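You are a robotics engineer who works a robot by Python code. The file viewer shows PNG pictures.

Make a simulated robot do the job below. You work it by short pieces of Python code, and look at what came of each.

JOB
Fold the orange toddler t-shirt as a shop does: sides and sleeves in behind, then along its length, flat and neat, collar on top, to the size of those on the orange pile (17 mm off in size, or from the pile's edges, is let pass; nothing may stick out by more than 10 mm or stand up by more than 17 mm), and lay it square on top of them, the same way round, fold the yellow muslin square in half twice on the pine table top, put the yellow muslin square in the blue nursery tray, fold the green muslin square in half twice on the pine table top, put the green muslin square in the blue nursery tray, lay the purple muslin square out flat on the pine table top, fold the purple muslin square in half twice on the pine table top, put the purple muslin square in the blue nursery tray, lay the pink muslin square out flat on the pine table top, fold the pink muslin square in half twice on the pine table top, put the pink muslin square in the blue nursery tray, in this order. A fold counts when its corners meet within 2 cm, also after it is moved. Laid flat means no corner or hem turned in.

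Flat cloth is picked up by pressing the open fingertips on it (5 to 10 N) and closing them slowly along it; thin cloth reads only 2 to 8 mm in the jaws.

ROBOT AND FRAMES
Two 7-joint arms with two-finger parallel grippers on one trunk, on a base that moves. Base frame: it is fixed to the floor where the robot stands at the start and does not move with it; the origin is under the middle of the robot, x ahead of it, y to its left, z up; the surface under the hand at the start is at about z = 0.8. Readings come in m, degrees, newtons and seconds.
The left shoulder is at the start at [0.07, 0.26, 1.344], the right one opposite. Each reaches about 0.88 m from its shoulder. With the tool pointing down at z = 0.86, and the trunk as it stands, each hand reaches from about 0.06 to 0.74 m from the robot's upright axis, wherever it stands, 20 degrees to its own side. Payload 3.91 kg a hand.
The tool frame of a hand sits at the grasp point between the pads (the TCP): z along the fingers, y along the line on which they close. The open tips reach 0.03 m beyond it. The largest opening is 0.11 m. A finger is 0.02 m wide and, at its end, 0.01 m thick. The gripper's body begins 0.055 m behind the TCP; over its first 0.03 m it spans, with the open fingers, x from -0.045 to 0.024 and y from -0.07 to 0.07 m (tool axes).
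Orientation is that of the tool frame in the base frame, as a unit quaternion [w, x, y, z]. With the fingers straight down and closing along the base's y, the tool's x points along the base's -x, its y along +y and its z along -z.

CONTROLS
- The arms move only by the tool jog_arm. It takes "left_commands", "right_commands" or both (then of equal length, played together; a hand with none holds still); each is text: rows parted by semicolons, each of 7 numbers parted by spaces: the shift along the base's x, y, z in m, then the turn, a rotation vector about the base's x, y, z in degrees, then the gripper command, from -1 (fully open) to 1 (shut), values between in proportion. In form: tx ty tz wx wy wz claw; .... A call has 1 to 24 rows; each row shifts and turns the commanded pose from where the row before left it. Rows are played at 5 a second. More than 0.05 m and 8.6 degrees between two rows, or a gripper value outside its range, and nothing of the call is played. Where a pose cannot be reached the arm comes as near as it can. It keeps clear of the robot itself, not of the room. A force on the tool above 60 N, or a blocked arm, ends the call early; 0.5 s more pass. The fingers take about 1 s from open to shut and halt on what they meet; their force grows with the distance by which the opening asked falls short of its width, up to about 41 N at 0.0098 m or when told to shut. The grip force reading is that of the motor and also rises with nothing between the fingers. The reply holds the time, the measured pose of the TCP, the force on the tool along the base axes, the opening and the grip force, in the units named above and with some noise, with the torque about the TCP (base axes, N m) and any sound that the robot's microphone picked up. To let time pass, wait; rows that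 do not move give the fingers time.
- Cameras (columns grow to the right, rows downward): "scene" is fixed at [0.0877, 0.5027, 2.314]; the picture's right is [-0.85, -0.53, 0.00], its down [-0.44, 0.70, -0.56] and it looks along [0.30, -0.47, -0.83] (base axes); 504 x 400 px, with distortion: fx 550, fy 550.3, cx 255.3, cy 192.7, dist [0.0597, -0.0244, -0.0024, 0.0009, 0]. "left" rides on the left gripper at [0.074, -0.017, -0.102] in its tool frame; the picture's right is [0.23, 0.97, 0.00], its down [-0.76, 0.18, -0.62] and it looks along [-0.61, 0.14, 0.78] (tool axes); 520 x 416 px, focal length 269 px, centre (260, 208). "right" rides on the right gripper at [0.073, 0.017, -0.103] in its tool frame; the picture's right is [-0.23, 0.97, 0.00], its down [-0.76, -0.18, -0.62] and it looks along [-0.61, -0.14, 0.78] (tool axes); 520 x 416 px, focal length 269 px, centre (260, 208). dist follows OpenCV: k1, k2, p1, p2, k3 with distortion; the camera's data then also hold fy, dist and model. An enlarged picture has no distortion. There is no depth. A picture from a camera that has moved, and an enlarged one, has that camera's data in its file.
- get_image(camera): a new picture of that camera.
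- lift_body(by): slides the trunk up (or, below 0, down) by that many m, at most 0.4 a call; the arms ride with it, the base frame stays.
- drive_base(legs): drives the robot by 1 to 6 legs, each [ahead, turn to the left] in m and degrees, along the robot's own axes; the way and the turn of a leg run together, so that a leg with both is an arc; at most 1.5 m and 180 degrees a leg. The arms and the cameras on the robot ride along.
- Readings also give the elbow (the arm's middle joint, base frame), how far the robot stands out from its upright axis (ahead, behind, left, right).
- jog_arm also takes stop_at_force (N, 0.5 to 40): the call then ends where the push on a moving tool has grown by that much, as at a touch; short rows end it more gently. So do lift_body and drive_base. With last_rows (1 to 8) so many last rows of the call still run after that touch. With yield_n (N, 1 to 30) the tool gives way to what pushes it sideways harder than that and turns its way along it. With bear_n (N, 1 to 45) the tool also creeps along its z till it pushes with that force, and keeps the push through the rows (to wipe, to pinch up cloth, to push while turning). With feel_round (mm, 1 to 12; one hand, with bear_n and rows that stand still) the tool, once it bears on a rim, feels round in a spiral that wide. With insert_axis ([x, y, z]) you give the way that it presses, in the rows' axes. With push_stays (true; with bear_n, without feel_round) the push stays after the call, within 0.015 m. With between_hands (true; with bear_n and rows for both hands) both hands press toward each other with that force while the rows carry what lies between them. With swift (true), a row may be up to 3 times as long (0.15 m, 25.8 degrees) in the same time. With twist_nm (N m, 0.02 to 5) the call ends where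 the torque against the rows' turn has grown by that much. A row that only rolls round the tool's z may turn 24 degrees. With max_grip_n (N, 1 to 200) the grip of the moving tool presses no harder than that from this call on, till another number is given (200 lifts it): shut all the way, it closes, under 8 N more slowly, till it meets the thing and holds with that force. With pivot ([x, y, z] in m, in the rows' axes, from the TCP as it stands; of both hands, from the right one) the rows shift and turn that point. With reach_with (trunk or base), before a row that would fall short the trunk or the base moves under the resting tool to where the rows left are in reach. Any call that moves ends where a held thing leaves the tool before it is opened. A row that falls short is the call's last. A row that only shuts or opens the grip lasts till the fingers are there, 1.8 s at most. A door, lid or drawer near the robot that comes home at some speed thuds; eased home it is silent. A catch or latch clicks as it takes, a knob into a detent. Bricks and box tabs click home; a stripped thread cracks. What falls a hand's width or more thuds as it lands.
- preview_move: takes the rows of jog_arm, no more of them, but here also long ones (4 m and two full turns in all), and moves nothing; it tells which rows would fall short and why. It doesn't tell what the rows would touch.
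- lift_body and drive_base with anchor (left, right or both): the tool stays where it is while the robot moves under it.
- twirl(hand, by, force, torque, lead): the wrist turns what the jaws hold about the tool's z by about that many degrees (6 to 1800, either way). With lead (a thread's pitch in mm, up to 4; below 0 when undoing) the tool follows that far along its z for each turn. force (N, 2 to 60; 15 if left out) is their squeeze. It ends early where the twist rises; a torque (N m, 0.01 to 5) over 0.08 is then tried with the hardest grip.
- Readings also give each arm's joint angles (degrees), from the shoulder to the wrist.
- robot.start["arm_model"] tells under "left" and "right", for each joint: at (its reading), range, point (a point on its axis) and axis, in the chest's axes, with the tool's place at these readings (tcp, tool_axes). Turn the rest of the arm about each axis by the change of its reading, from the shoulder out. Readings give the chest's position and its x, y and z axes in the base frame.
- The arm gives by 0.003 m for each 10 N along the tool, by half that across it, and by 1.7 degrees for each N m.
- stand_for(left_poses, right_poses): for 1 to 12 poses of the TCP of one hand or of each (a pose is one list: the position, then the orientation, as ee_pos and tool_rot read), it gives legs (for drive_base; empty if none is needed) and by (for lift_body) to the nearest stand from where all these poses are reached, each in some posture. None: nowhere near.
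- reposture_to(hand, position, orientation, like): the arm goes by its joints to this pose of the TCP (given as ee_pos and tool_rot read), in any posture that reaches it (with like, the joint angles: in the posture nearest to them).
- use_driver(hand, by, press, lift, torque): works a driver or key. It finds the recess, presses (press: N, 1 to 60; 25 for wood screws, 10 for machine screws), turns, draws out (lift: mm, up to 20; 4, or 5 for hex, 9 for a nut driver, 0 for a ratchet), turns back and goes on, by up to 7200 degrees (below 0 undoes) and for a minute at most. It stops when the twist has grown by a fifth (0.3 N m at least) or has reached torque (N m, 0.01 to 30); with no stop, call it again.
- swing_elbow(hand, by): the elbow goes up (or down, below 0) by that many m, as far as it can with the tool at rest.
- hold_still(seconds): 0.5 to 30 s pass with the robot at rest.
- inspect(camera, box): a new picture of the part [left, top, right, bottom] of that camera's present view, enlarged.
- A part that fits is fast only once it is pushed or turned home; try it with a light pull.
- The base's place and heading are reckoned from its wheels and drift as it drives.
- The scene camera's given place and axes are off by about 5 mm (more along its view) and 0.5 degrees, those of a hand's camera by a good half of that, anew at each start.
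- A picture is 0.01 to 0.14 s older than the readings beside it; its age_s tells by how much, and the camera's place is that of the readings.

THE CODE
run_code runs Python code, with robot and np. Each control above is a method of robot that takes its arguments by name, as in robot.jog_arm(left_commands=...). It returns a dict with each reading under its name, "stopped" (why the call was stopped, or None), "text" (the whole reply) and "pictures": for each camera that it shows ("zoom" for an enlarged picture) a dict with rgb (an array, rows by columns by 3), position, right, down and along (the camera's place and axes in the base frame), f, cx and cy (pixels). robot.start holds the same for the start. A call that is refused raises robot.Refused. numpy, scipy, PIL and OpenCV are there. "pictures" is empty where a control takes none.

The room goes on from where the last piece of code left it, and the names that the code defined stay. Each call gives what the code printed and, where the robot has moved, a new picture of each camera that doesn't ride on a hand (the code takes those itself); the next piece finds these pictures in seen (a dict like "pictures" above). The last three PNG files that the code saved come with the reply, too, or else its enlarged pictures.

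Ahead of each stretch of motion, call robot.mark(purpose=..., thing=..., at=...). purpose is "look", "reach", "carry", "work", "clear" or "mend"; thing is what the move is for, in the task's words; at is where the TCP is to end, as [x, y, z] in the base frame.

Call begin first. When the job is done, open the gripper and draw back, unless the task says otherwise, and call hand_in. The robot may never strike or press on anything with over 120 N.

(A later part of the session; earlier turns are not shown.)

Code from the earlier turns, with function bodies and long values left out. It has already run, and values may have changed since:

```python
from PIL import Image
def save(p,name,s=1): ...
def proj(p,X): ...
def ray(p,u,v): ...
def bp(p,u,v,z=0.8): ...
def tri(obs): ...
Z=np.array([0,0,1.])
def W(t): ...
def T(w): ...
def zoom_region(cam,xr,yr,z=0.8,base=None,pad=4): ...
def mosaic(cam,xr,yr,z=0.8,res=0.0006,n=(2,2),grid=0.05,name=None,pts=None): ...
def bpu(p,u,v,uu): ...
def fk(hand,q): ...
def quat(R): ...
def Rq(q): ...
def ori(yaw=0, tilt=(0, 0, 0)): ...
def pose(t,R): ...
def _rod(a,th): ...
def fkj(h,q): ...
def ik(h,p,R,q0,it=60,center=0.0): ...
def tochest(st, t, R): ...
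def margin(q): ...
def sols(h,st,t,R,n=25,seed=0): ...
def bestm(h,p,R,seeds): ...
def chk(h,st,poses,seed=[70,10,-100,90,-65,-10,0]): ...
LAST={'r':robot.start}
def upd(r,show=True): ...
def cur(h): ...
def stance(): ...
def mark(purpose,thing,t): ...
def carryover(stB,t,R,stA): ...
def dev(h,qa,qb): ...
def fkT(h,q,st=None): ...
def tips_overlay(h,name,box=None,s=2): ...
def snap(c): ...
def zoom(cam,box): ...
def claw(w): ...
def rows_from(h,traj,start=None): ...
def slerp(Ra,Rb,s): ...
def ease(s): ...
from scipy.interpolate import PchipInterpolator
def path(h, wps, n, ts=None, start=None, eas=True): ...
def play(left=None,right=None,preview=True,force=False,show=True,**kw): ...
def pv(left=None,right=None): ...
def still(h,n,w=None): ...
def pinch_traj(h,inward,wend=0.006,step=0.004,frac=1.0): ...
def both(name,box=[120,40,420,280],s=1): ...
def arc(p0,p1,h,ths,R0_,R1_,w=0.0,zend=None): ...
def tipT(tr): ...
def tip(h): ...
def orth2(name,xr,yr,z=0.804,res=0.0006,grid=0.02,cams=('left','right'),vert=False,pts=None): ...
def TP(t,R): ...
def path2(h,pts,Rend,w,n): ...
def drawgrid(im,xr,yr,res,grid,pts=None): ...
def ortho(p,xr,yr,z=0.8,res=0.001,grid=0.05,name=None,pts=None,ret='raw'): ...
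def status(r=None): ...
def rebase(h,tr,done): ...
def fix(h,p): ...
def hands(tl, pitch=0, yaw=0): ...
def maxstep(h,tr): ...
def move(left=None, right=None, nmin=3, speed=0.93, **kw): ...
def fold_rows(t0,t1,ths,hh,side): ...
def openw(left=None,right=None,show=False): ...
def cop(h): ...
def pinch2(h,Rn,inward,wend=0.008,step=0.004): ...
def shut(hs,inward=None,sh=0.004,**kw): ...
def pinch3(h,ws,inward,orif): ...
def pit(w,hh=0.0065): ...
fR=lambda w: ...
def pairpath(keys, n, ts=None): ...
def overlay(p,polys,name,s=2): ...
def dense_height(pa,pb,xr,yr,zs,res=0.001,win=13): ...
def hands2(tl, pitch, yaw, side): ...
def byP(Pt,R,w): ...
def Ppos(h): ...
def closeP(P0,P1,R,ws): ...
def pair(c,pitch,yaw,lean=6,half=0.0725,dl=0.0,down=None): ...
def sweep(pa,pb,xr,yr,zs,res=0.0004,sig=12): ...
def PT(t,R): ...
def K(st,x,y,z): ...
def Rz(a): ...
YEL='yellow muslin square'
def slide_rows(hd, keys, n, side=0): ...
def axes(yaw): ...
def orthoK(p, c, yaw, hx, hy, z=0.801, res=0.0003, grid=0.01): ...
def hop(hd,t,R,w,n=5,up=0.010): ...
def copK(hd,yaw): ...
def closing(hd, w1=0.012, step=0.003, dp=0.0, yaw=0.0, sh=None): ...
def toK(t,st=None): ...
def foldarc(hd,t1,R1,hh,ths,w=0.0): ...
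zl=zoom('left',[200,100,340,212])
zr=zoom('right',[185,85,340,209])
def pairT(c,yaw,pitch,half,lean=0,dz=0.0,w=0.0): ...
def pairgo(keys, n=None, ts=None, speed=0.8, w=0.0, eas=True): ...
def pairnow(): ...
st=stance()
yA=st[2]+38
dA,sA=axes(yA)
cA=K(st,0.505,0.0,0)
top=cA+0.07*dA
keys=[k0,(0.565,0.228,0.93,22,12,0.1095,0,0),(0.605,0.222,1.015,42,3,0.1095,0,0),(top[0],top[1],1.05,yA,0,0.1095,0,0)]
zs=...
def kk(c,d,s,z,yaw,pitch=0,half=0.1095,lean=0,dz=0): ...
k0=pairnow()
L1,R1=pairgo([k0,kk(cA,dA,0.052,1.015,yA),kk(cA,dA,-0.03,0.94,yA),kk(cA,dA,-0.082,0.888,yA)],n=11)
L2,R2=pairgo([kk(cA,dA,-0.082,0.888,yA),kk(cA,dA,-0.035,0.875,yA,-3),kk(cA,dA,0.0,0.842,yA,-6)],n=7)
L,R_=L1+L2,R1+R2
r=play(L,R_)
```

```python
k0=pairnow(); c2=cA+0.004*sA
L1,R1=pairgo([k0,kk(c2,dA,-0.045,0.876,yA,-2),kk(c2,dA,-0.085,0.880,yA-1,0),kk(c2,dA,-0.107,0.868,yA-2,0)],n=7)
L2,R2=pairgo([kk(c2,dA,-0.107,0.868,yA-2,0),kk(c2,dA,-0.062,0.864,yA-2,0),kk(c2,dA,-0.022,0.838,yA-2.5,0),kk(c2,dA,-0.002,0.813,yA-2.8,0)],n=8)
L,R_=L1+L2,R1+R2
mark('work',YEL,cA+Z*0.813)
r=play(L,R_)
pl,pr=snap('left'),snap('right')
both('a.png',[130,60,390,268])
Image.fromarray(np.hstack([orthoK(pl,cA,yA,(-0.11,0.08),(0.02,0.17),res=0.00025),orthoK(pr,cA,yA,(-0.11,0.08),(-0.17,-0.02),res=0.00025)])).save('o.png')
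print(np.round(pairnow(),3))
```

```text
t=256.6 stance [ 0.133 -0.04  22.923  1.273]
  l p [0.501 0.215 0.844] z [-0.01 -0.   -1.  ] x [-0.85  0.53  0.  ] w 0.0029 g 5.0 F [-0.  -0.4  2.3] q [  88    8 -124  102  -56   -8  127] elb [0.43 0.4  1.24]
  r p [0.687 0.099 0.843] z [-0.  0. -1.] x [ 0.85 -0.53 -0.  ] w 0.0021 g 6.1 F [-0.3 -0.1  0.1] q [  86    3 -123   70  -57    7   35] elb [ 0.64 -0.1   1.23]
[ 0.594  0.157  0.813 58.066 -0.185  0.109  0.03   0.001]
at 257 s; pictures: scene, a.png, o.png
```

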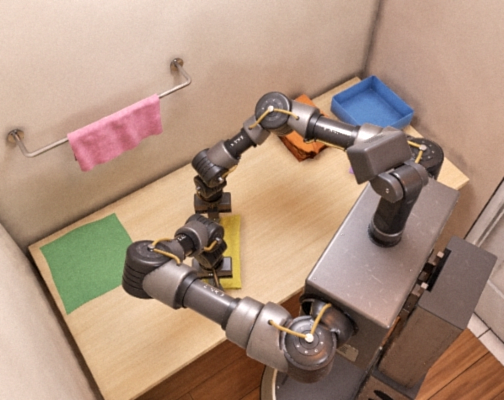

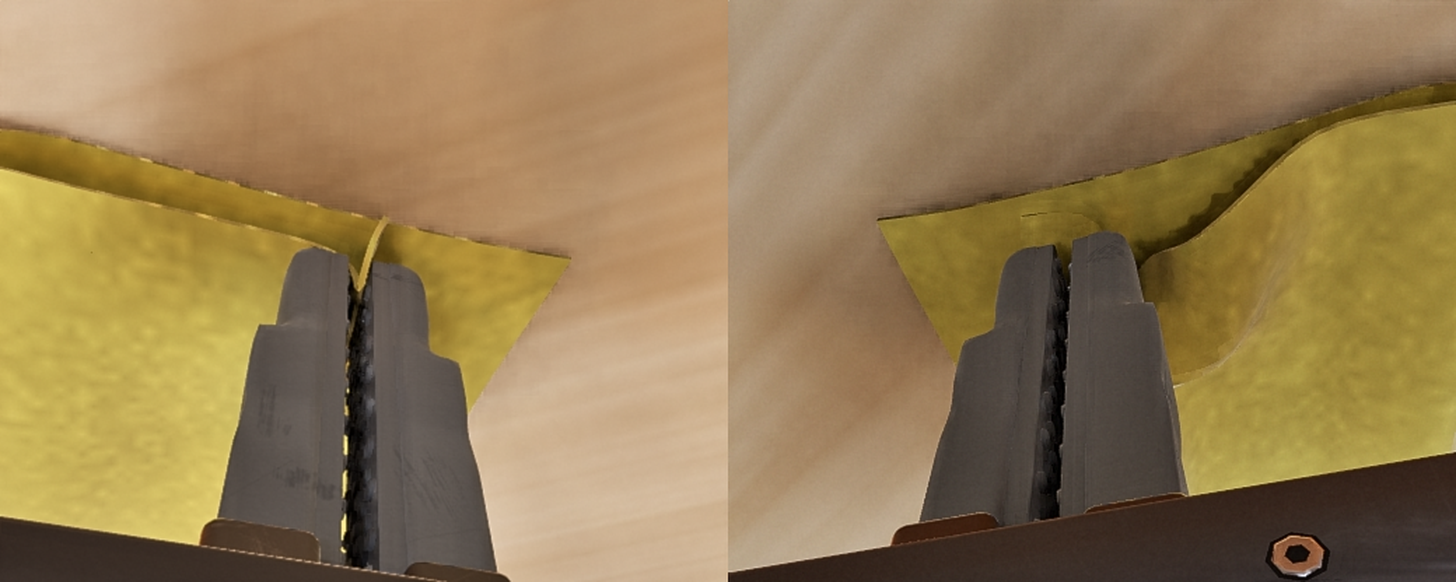

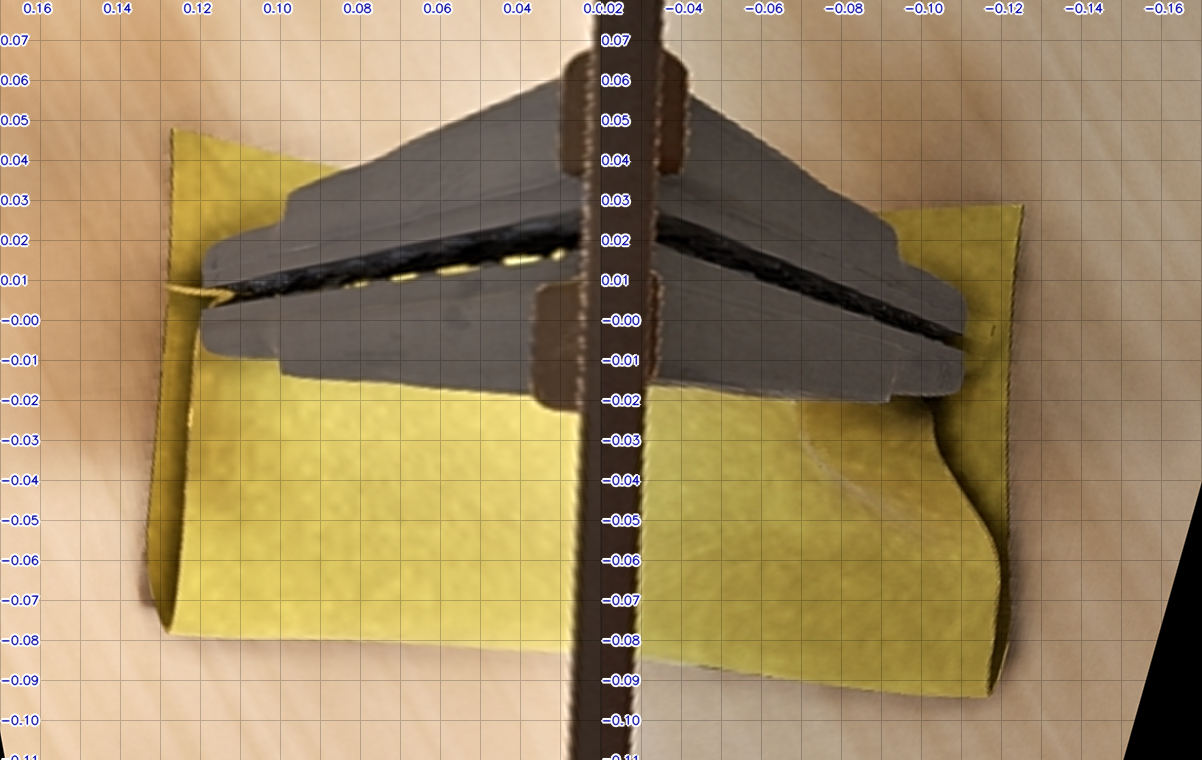

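```python
mark('clear',YEL,cA+Z*0.83)
k0=pairnow(); k1=list(k0); k1[2]+=0.003
L,R_=pairgo([k0,k1],n=1)
r=play(L,R_,show=False)
r=openw(0.036,0.036)
pl,pr=snap('left'),snap('right')
both('a.png',[130,60,390,268])
Image.fromarray(np.hstack([orthoK(pl,cA,yA,(-0.11,0.08),(0.02,0.17),res=0.00025),orthoK(pr,cA,yA,(-0.11,0.08),(-0.17,-0.02),res=0.00025)])).save('o.png')
```

```text
open {'left': 0.0359, 'right': 0.0361}
at 258 s; pictures: scene, a.png, o.png
```

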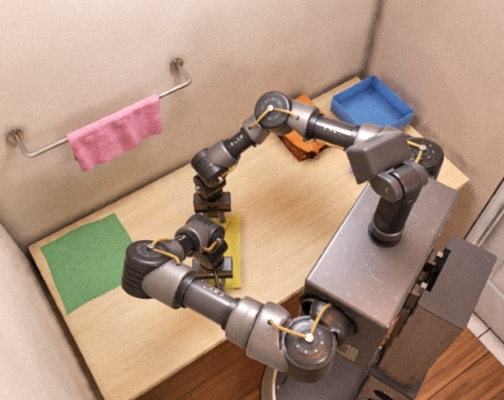

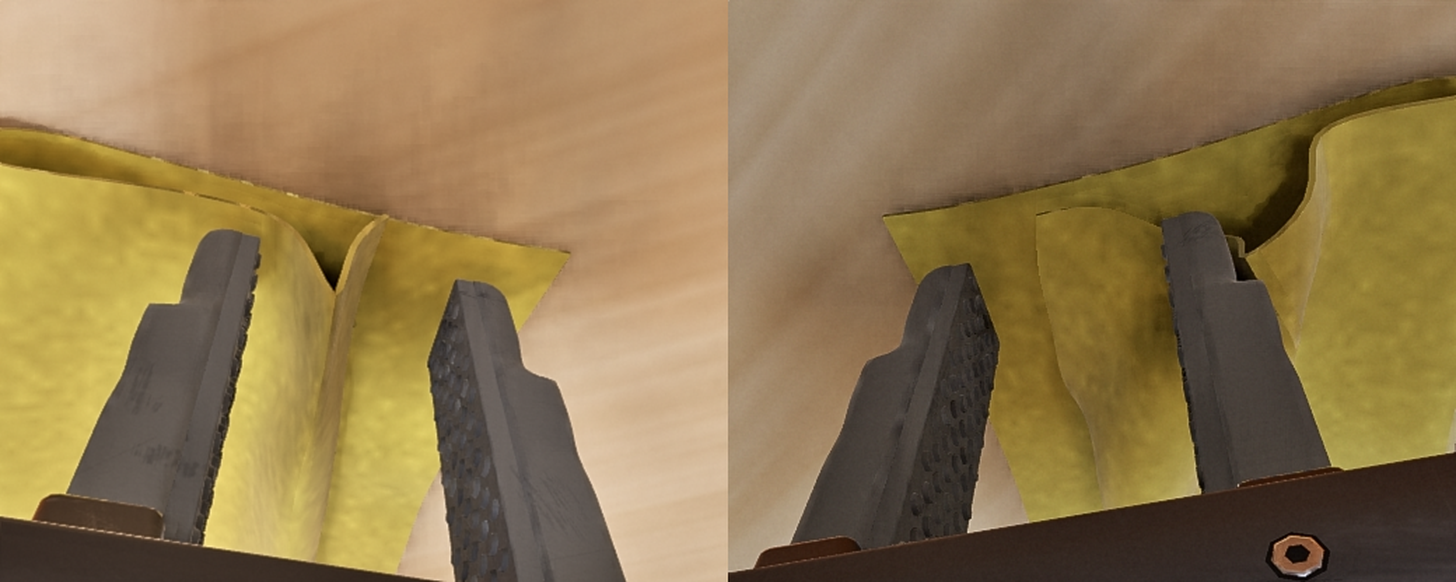

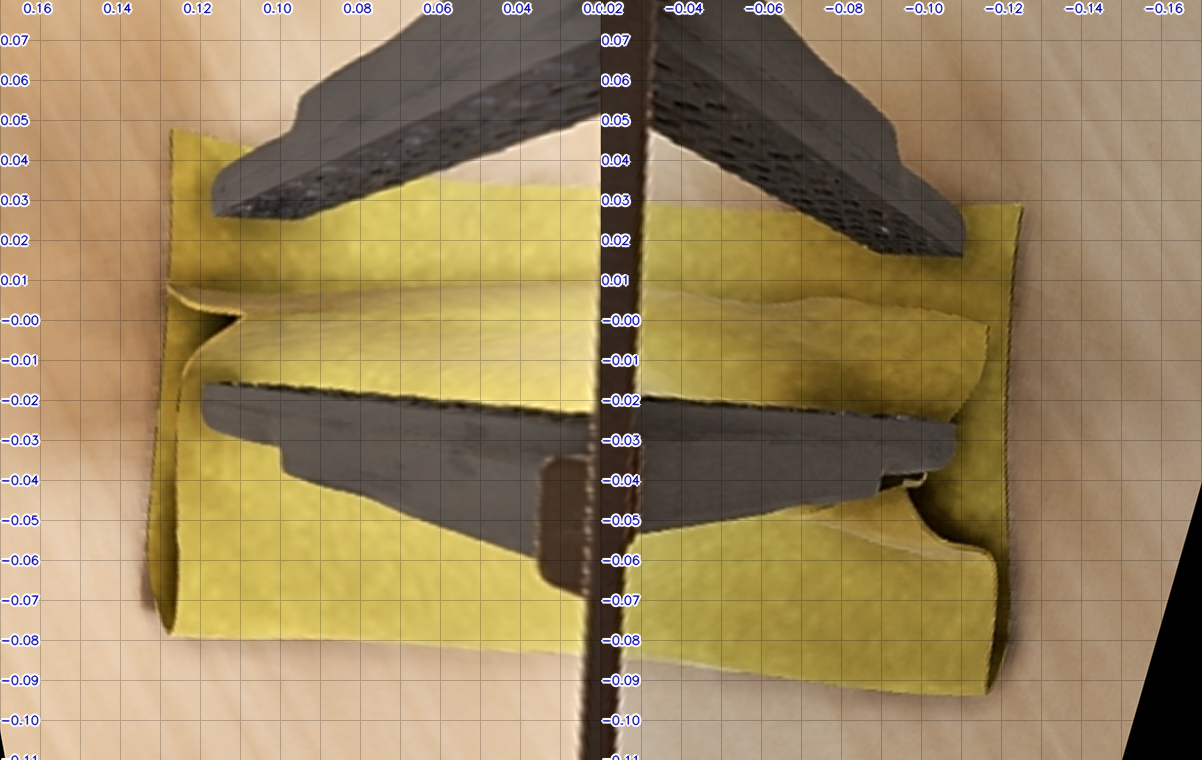

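```python
def loc(c,yaw,x,y,z):
    a,b=axes(yaw); return np.array([c[0],c[1],z])+x*a+y*b
yB=yA-3.5; RL,RR=hands2(0,0,yB,0),hands2(0,0,yB,1)
tl=loc(cA,yA,-0.072,0.116,0.815); tr_=loc(cA,yA,-0.087,-0.107,0.815)
a,b=tip('left'),tip('right')
mark('mend',YEL,(tl+tr_)/2)
r=move(left=[(TP(a+Z*0.02,RL),RL,0.036),(TP(tl+Z*0.02+0.012*dA,RL),RL,0.021),(TP(tl,RL),RL,0.021)],right=[(TP(b+Z*0.02,RR),RR,0.036),(TP(tr_+Z*0.02+0.012*dA,RR),RR,0.021),(TP(tr_,RR),RR,0.021)],nmin=7)
pl,pr=snap('left'),snap('right')
both('a.png',[130,60,390,268])
Image.fromarray(np.hstack([orthoK(pl,cA,yA,(-0.12,0.07),(0.02,0.17),z=0.805,res=0.00025),orthoK(pr,cA,yA,(-0.12,0.07),(-0.17,-0.02),z=0.805,res=0.00025)])).save('o.png')
```

```text
t=260.0 stance [ 0.133 -0.04  22.928  1.273]
  l p [0.462 0.151 0.845] z [-0.01  0.   -1.  ] x [-0.84  0.54  0.01] w 0.0217 g 0.1 F [0.3 0.1 0. ] q [  86    0 -123  108  -60  -13  140] elb [0.45 0.35 1.23]
  r p [0.649 0.029 0.844] z [-0. -0. -1.] x [ 0.84 -0.54  0.  ] w 0.0217 g 0.2 F [ 0.1 -0.2 -0.1] q [  88   13 -123   92  -57   -3   44] elb [ 0.67 -0.16  1.24]
at 260 s; pictures: scene, a.png, o.png
```

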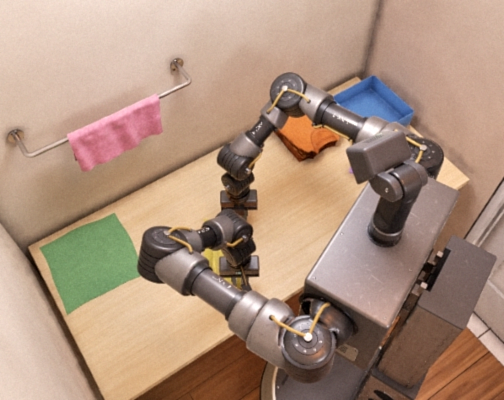

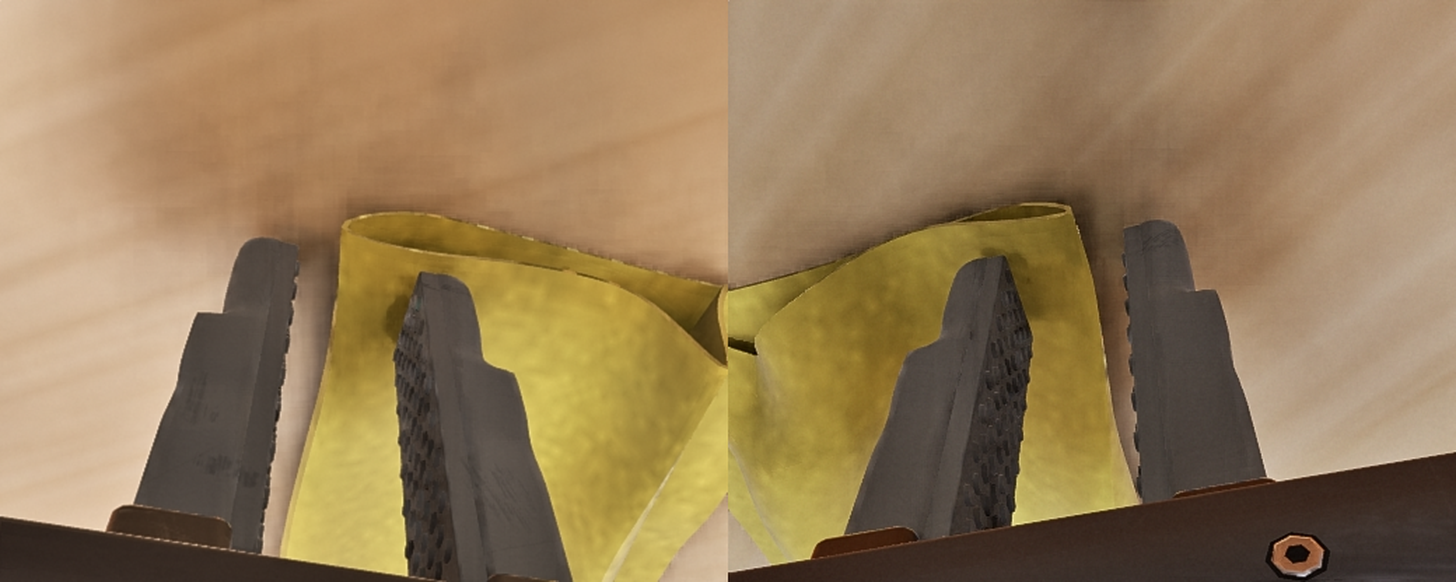

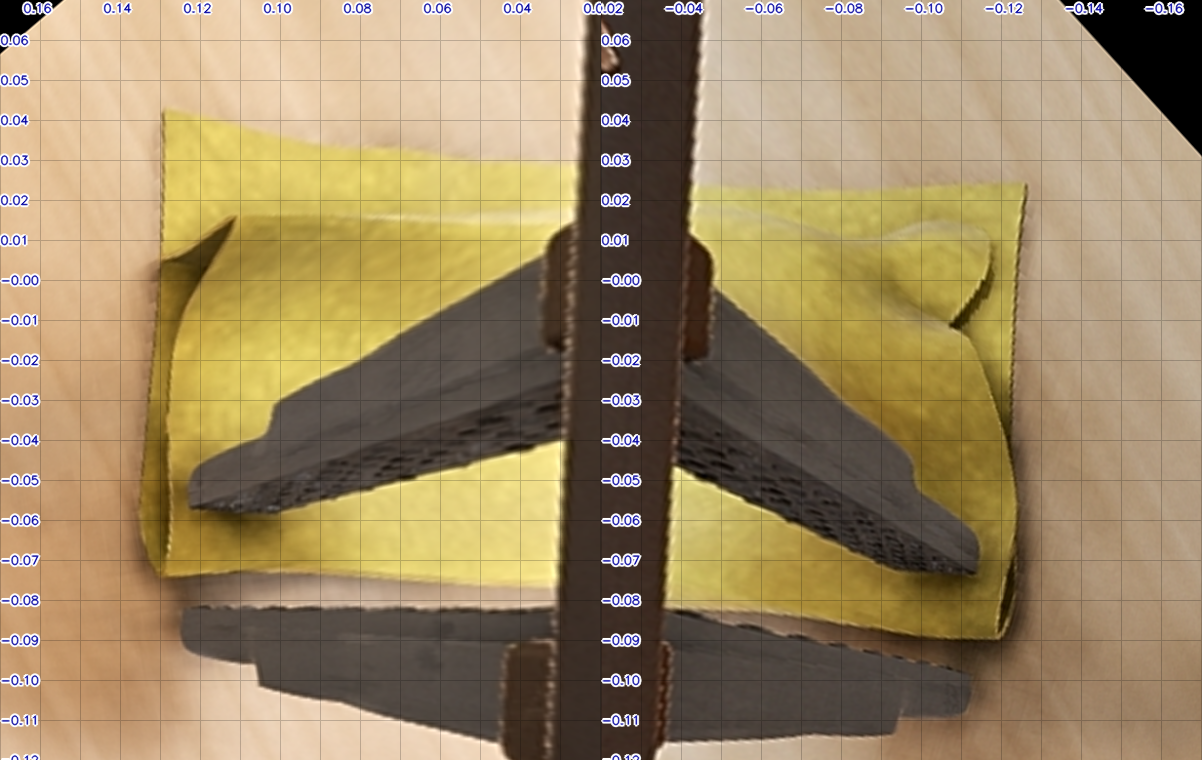

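```python
RL,RR=hands2(0,3,yB,0),hands2(0,3,yB,1)
tl=loc(cA,yA,-0.068,0.118,0.8055); tr_=loc(cA,yA,-0.084,-0.108,0.8065)
r=play(path2('left',[TP(tl,RL)],RL,0.0215,3),path2('right',[TP(tr_,RR)],RR,0.0215,3),show=False)
r=play(still('left',4),still('right',4),bear_n=7); print(copK('left',yB),copK('right',yB),tip('left'),tip('right'))
def cl2(hd,ws): 
    p,R=cur(hd); return [(p,R,w) for w in ws]
if min(T(r['left_ft_force'])[2],T(r['right_ft_force'])[2])>3:
    r=play(cl2('left',[0.017,0.013,0]),cl2('right',[0.017,0.013,0]),bear_n=7)
both('a.png',[160,60,360,220])
```

```text
* left_mean force : [0.34, 0.11, 1.91]
  * right_mean force : [0.11, -0.37, 1.9]
t=262.0 stance [ 0.132 -0.04  22.923  1.274]
  l p [0.461 0.154 0.831] z [ 0.04  0.05 -1.  ] x [-0.84  0.54 -0.01] w 0.0219 g 0.6 F [0.8 1.  7.4] q [  85   -2 -124  108  -61  -17  142] elb [0.45 0.34 1.22]
  r p [0.651 0.03  0.832] z [ 0.04  0.05 -1.  ] x [ 0.84 -0.54  0.01] w 0.0217 g 0.1 F [ 0.3 -0.9  6.7] q [  86   15 -123   92  -54   -8   42] elb [ 0.67 -0.17  1.23]
[0.005 0.006] [0.017 0.003] [0.462 0.155 0.801] [0.652 0.031 0.802]
  * left_mean force : [0.31, -0.49, 7.21]
  * right_mean force : [0.17, -0.18, 7.07]
t=267.8 stance [ 0.132 -0.04  22.923  1.273]
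  l p [0.462 0.153 0.832] z [ 0.03  0.04 -1.  ] x [-0.84  0.54 -0.  ] w 0.0040 g 6.1 F [-0.3 -0.5  7.5] q [  85   -2 -124  108  -61  -17  141] elb [0.45 0.34 1.22]
  r p [0.651 0.03  0.833] z [ 0.03  0.05 -1.  ] x [ 0.84 -0.54 -0.  ] w 0.0036 g 6.7 F [ 0.2 -0.4  7. ] q [  86   15 -123   92  -54   -7   42] elb [ 0.67 -0.17  1.23]
at 268 s; pictures: scene, a.png
```

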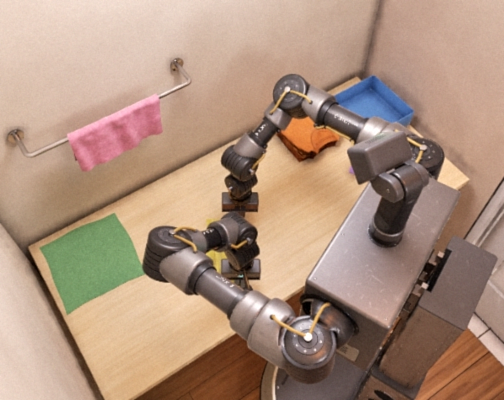

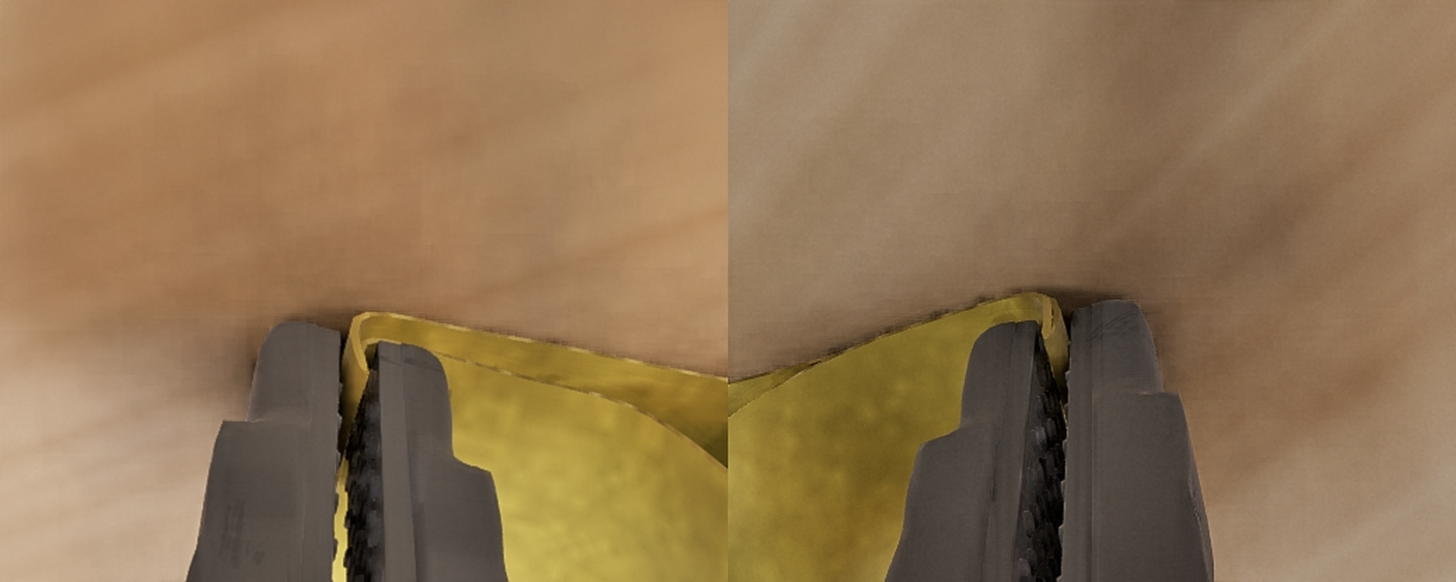

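```python
k0=pairnow(); print(np.round(k0,4)); hf=k0[5]+0.001
keys=[k0,kk(cA,dA,-0.045,0.86,yA-2,0,hf),kk(cA,dA,0.02,0.925,yA,0,hf),kk(cA,dA,0.085,0.945,yA,0,hf)]
L,R_=pairgo(keys,speed=0.6); print(len(L))
mark('work',YEL,cA+0.085*dA+Z*0.945)
r=play(L,R_)
both('a.png',[130,20,390,228])
zs=zoom('scene',[140,190,280,320]); save(zs,'s.png',2)
```

```text
[ 0.557  0.093  0.802 57.189  3.156  0.113  0.104 -0.   ]
11
t=270.7 stance [ 0.133 -0.04  22.923  1.273]
  l p [0.54  0.287 0.973] z [-0.  0. -1.] x [-0.87  0.49  0.  ] w 0.0025 g 41.0 F [ 1.2 -0.8 -0.1] q [ 103   17 -119  104  -63    7  123] elb [0.4  0.44 1.34]
  r p [0.739 0.175 0.972] z [ 0.01 -0.   -1.  ] x [ 0.87 -0.48  0.01] w 0.0023 g 40.8 F [-1.   0.4 -0.4] q [  96  -11 -126   45  -66   30   22] elb [ 0.6  -0.02  1.3 ]
at 271 s; pictures: scene, a.png, s.png
```

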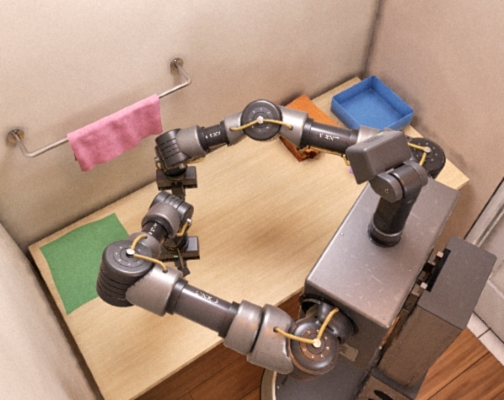

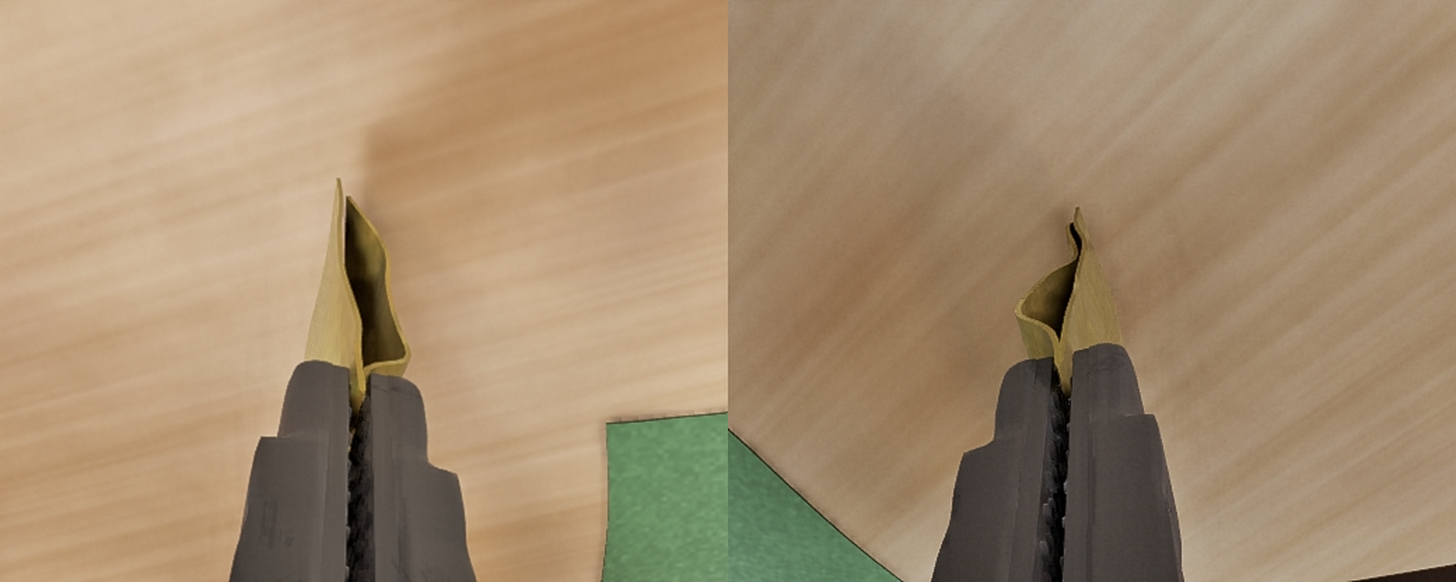

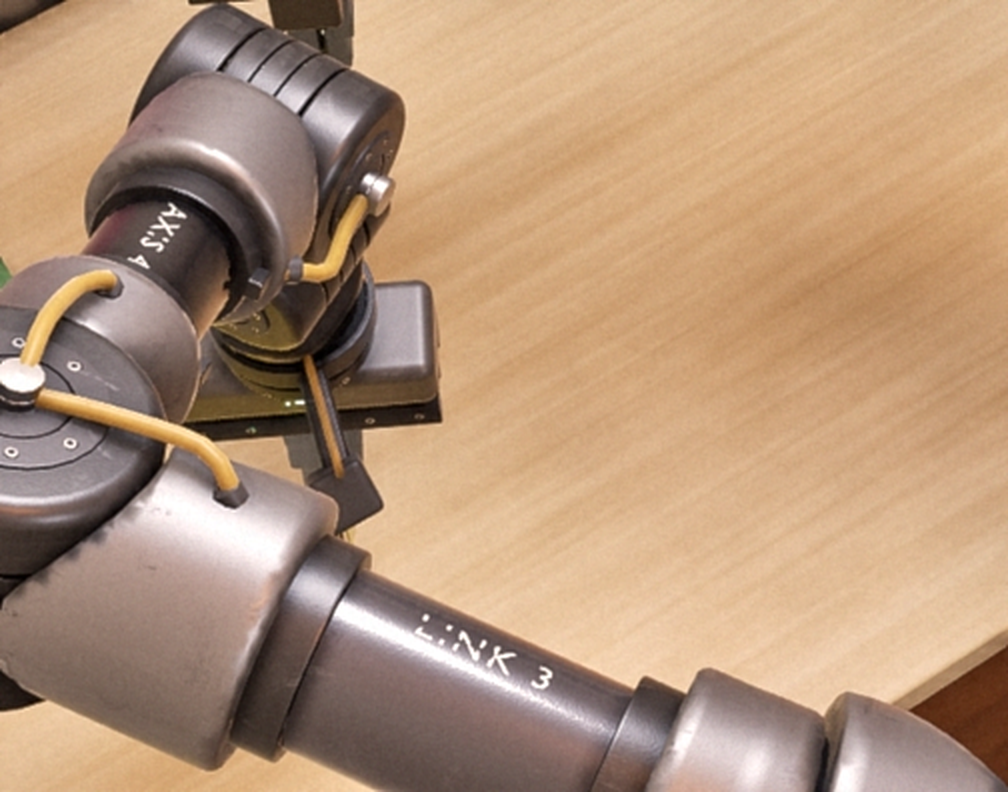

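```python
k0=pairnow(); hf=k0[5]-0.0006
keys=[k0,kk(cA,dA,0.062,0.912,yA,2,hf),kk(cA,dA,0.01,0.862,yA,6,hf),kk(cA,dA,-0.035,0.825,yA,10,hf),kk(cA,dA,-0.058,0.808,yA,12,hf)]
L,R_=pairgo(keys,speed=0.45); print(len(L))
mark('work',YEL,cA-0.058*dA+Z*0.808)
r=play(L,R_)
pl,pr=snap('left'),snap('right')
both('a.png',[110,60,410,300])
Image.fromarray(np.hstack([orthoK(pl,cA,yA,(-0.09,0.10),(0.02,0.17),z=0.802,res=0.00025),orthoK(pr,cA,yA,(-0.09,0.10),(-0.17,-0.02),z=0.802,res=0.00025)])).save('o.png')
```

```text
12
t=274.2 stance [ 0.133 -0.04  22.923  1.271]
  l p [0.467 0.156 0.837] z [ 0.11  0.18 -0.98] x [-0.87  0.49 -0.01] w 0.0025 g 41.4 F [0.5 0.  0.1] q [  86   -7 -126  108  -69  -20  154] elb [0.46 0.3  1.23]
  r p [0.667 0.046 0.837] z [ 0.09  0.18 -0.98] x [ 0.87 -0.48 -0.01] w 0.0023 g 41.0 F [-0.2  0.4 -0.2] q [  86   18 -121   94  -48  -13   36] elb [ 0.67 -0.2   1.23]
at 274 s; pictures: scene, a.png, o.png
```

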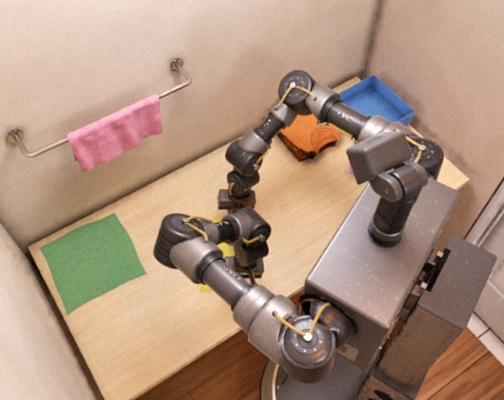

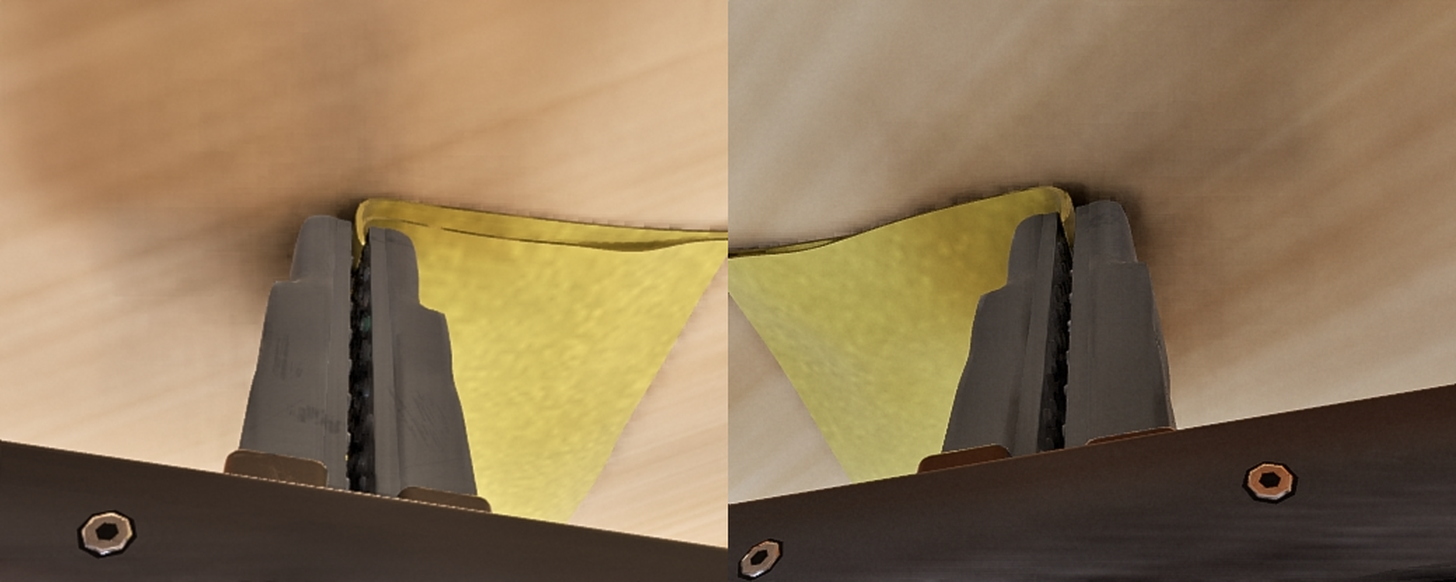

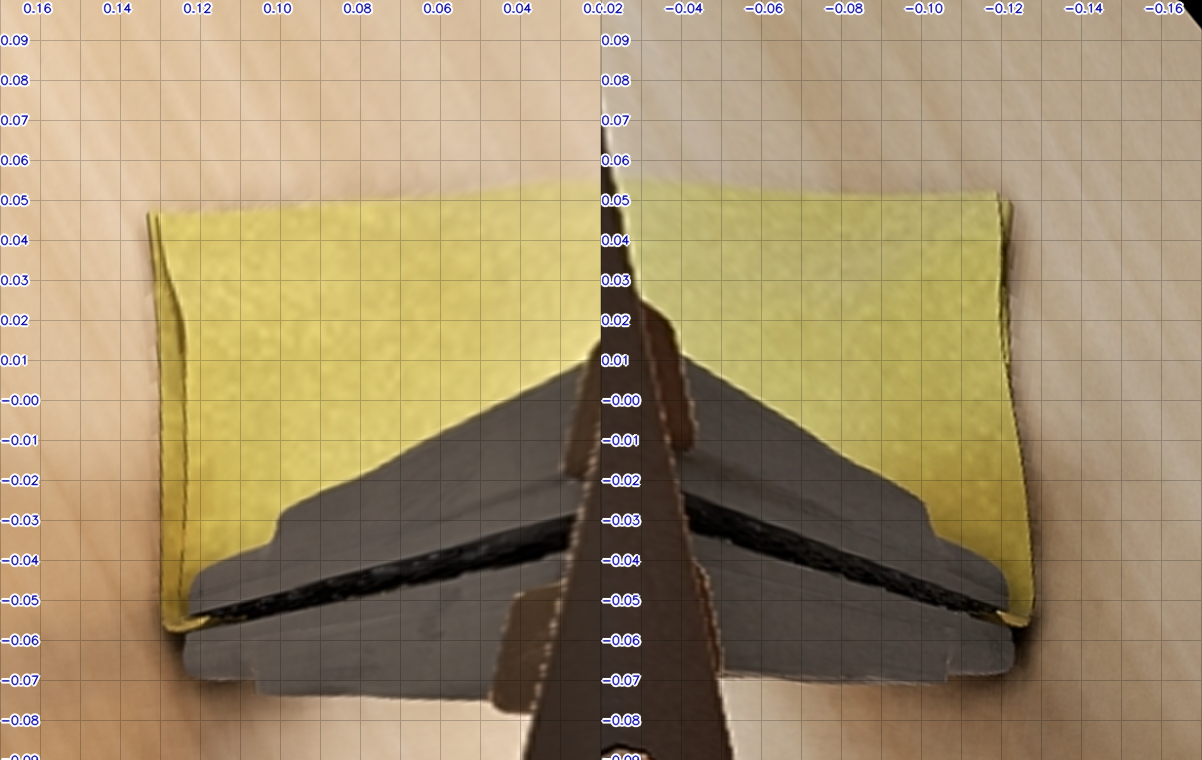

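```python
mark('clear',YEL,cA-0.06*dA+Z*0.84)
r=openw(0.034,0.034)
k0=pairnow(); yC=yA-90; cC=loc(cA,yA,-0.006,0.003,0)
for ln in (11,12,13,14,15,16):
    keys=[k0,(k0[0]-0.004*dA[0],k0[1]-0.004*dA[1],0.84,yA-4,9,0.113,1,0),(cC[0]-0.012*dA[0],cC[1]-0.012*dA[1],0.85,yA-45,3,0.085,8,0),(cC[0],cC[1],0.826,yC,0,0.048,ln,0)]
    L,R_=pairgo(keys,speed=0.9,w=0.046)
    rows={h+'_commands':';'.join(rows_from(h,t)[:24]) for h,t in (('left',L),('right',R_))}
    pv_=robot.preview_move(**rows); print(ln,len(L),pv_['text'][:300].replace('\n',' | '))
```

```text
open {'left': 0.0344, 'right': 0.0344}
11 19 every row is in reach
12 19 every row is in reach
13 19 every row is in reach
14 19 every row is in reach
15 19 every row is in reach
16 19 every row is in reach
at 275 s; pictures: scene
```

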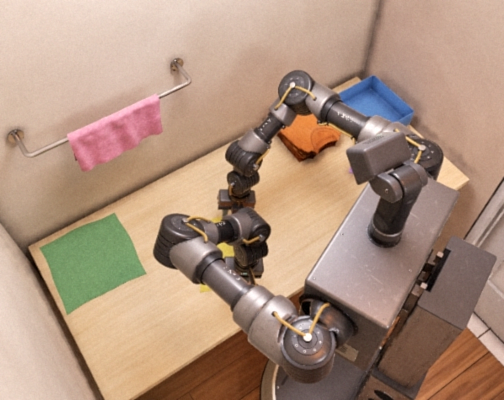

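```python
def pvw(L,R_):
    rows={h+'_commands':';'.join(rows_from(h,t)[:24]) for h,t in (('left',L),('right',R_)) if t}
    return robot.preview_move(**rows)['text'][:260].replace('\n',' | ')
for ln in (4,6,8,9,10):
    keys=[k0,(k0[0]-0.004*dA[0],k0[1]-0.004*dA[1],0.84,yA-4,9,0.113,1,0),(cC[0]-0.012*dA[0],cC[1]-0.012*dA[1],0.85,yA-45,3,0.085,8,0),(cC[0],cC[1],0.826,yC,0,0.048,ln,0)]
    L,R_=pairgo(keys,speed=0.9,w=0.046); print(ln,pvw(L,R_))
both('a.png',[110,60,410,300])
```

```text
4 every row is in reach
6 every row is in reach
8 every row is in reach
9 every row is in reach
10 every row is in reach
at 275 s; pictures: scene, a.png
```

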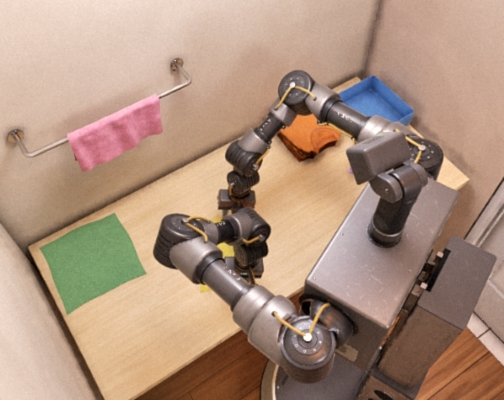

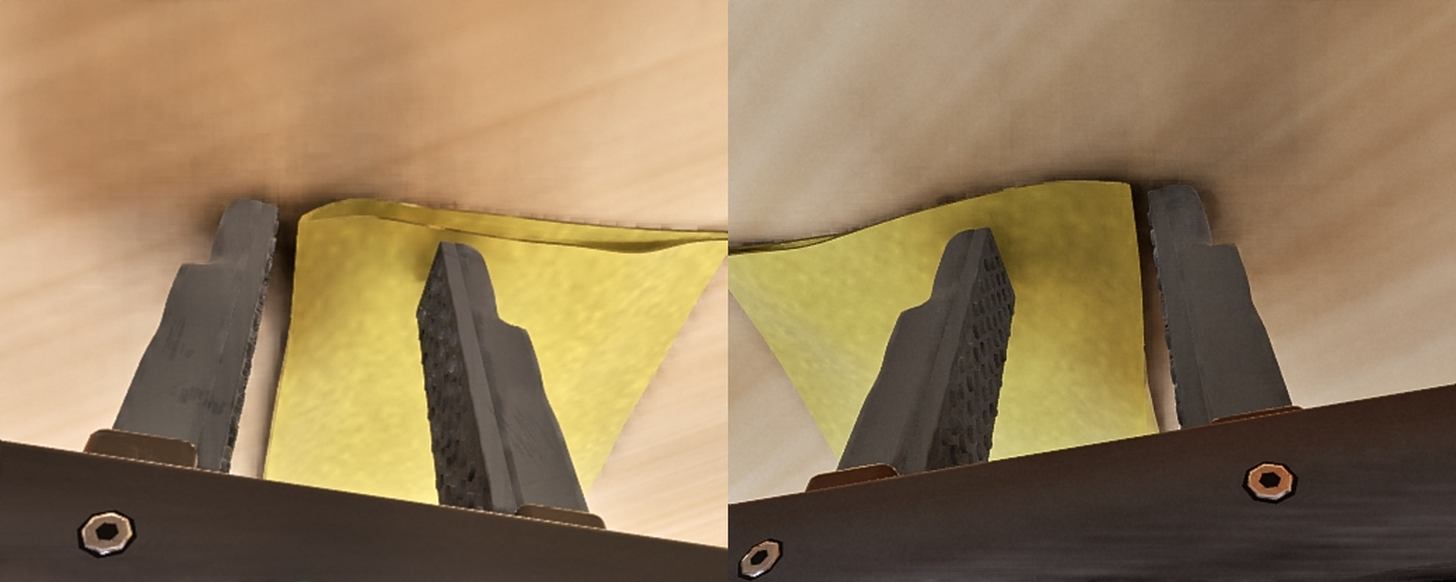

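```python
q=LAST['r']['left_joint angles']; pp,RR_,pts,J=fkj('left',np.array(q))
print([np.round(RR_.T@(np.array(x)-pp),3) for x in pts])
def segd(a,b,c,d):
    s=np.linspace(0,1,25)[:,None]; A=a+(b-a)*s; B=c+(d-c)*s
    return np.linalg.norm(A[:,None]-B[None],axis=2).min()
def armgap(L,R_,every=3):
    st=stance(); qs={h:np.array(LAST['r'][h+'_joint angles'],float) for h in ('left','right')}; out=[]
    for i,(l,r_) in enumerate(zip(L,R_)):
        P_={}
        for h,x in (('left',l),('right',r_)):
            p,Rr,Rc,c=tochest(st,x[0],x[1]); qs[h],e,pt=ik(h,p,Rr,qs[h],it=30,center=0.1); P_[h]=(np.array(pt[3]),np.array(pt[5]),p)
        if i%every==0 or i==len(L)-1:
            a,b=P_['left'],P_['right']
            print(i,'wrist %.3f'%np.linalg.norm(a[1]-b[1]),'fore %.3f'%segd(a[0],a[1],b[0],b[1]),qs['left'].round(0),qs['right'].round(0))
keys=[k0,(k0[0]-0.004*dA[0],k0[1]-0.004*dA[1],0.84,yA-4,9,0.113,1,0),(cC[0]-0.012*dA[0],cC[1]-0.012*dA[1],0.85,yA-45,3,0.085,8,0),(cC[0],cC[1],0.826,yC,0,0.048,11,0)]
L,R_=pairgo(keys,speed=0.9,w=0.046); armgap(L,R_)
```

```text
[array([ 0.298, -0.069, -0.461]), array([ 0.355, -0.025, -0.452]), array([ 0.275,  0.051, -0.426]), array([ 0.071,  0.206, -0.353]), array([-0.024,  0.012, -0.263]), array([-0.  ,  0.  , -0.19]), array([-0.   ,  0.   , -0.135])]
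0 wrist 0.231 fore 0.231 [  84.   -4. -120.  109.  -74.  -21.  151.] [  80.   21. -109.   95.  -59.  -16.   33.]
3 wrist 0.236 fore 0.236 [  87.    2. -117.  112.  -71.  -19.  140.] [  82.   22. -106.   98.  -65.  -14.   44.]
6 wrist 0.239 fore 0.239 [  85.   12. -112.  107.  -66.  -17.  106.] [  83.   21. -107.  100.  -65.  -12.   64.]
9 wrist 0.230 fore 0.230 [  83.   15. -107.   94.  -63.   -8.   69.] [  83.   19. -107.  103.  -65.  -14.   90.]
12 wrist 0.213 fore 0.213 [  83.   11. -107.   81.  -63.    2.   43.] [  81.   15. -106.  104.  -65.  -18.  113.]
15 wrist 0.194 fore 0.194 [  82.    5. -109.   69.  -65.    9.   23.] [  79.   12. -105.  103.  -67.  -22.  131.]
18 wrist 0.180 fore 0.180 [  81.    1. -110.   63.  -66.   12.   12.] [  77.    9. -104.  100.  -69.  -24.  140.]
at 275 s; pictures: none, as the robot has not moved
```

```python
keys=[k0,(k0[0]-0.003*dA[0],k0[1]-0.003*dA[1],0.838,yA-4,9,0.113,1,0),(cC[0]-0.012*dA[0],cC[1]-0.012*dA[1],0.845,yA-45,3,0.082,8,0),(cC[0],cC[1],0.822,yC,0,0.048,12,0)]
L,R_=pairgo(keys,speed=0.9,w=0.046)
L[:3]=[(p,R,0.0344) for p,R,w in L[:3]]; R_[:3]=[(p,R,0.0344) for p,R,w in R_[:3]]
mark('reach',YEL,(cC[0],cC[1],0.822))
r=play(L,R_)
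pl,pr=snap('left'),snap('right')
Image.fromarray(np.hstack([pl['rgb'],pr['rgb']])).resize((1560,624),Image.LANCZOS).save('a.png')
Image.fromarray(np.hstack([orthoK(pl,cC,yC,(-0.15,0.15),(-0.09,0.09),z=0.803,res=0.0003),orthoK(pr,cC,yC,(-0.15,0.15),(-0.09,0.09),z=0.803,res=0.0003)])).save('o.png')
print(np.round(pairnow(),4))
```

```text
t=279.1 stance [ 0.133 -0.04  22.923  1.273]
  l p [0.619 0.2   0.851] z [-0.1  -0.18 -0.98] x [ 0.47  0.86 -0.2 ] w 0.0464 g 0.0 F [ 0.2 -0.2  0.1] q [  88   -2 -127   67  -50   22   23] elb [0.46 0.34 1.24]
  r p [0.567 0.105 0.851] z [ 0.1   0.18 -0.98] x [-0.47 -0.86 -0.2 ] w 0.0464 g 0.0 F [ 0.  -0.1  0. ] q [  78    9 -108  101  -65  -24  140] elb [ 0.65 -0.14  1.19]
[  0.593   0.153   0.822 -28.685   0.049   0.048  11.74   -0.   ]
at 279 s; pictures: scene, a.png, o.png
```

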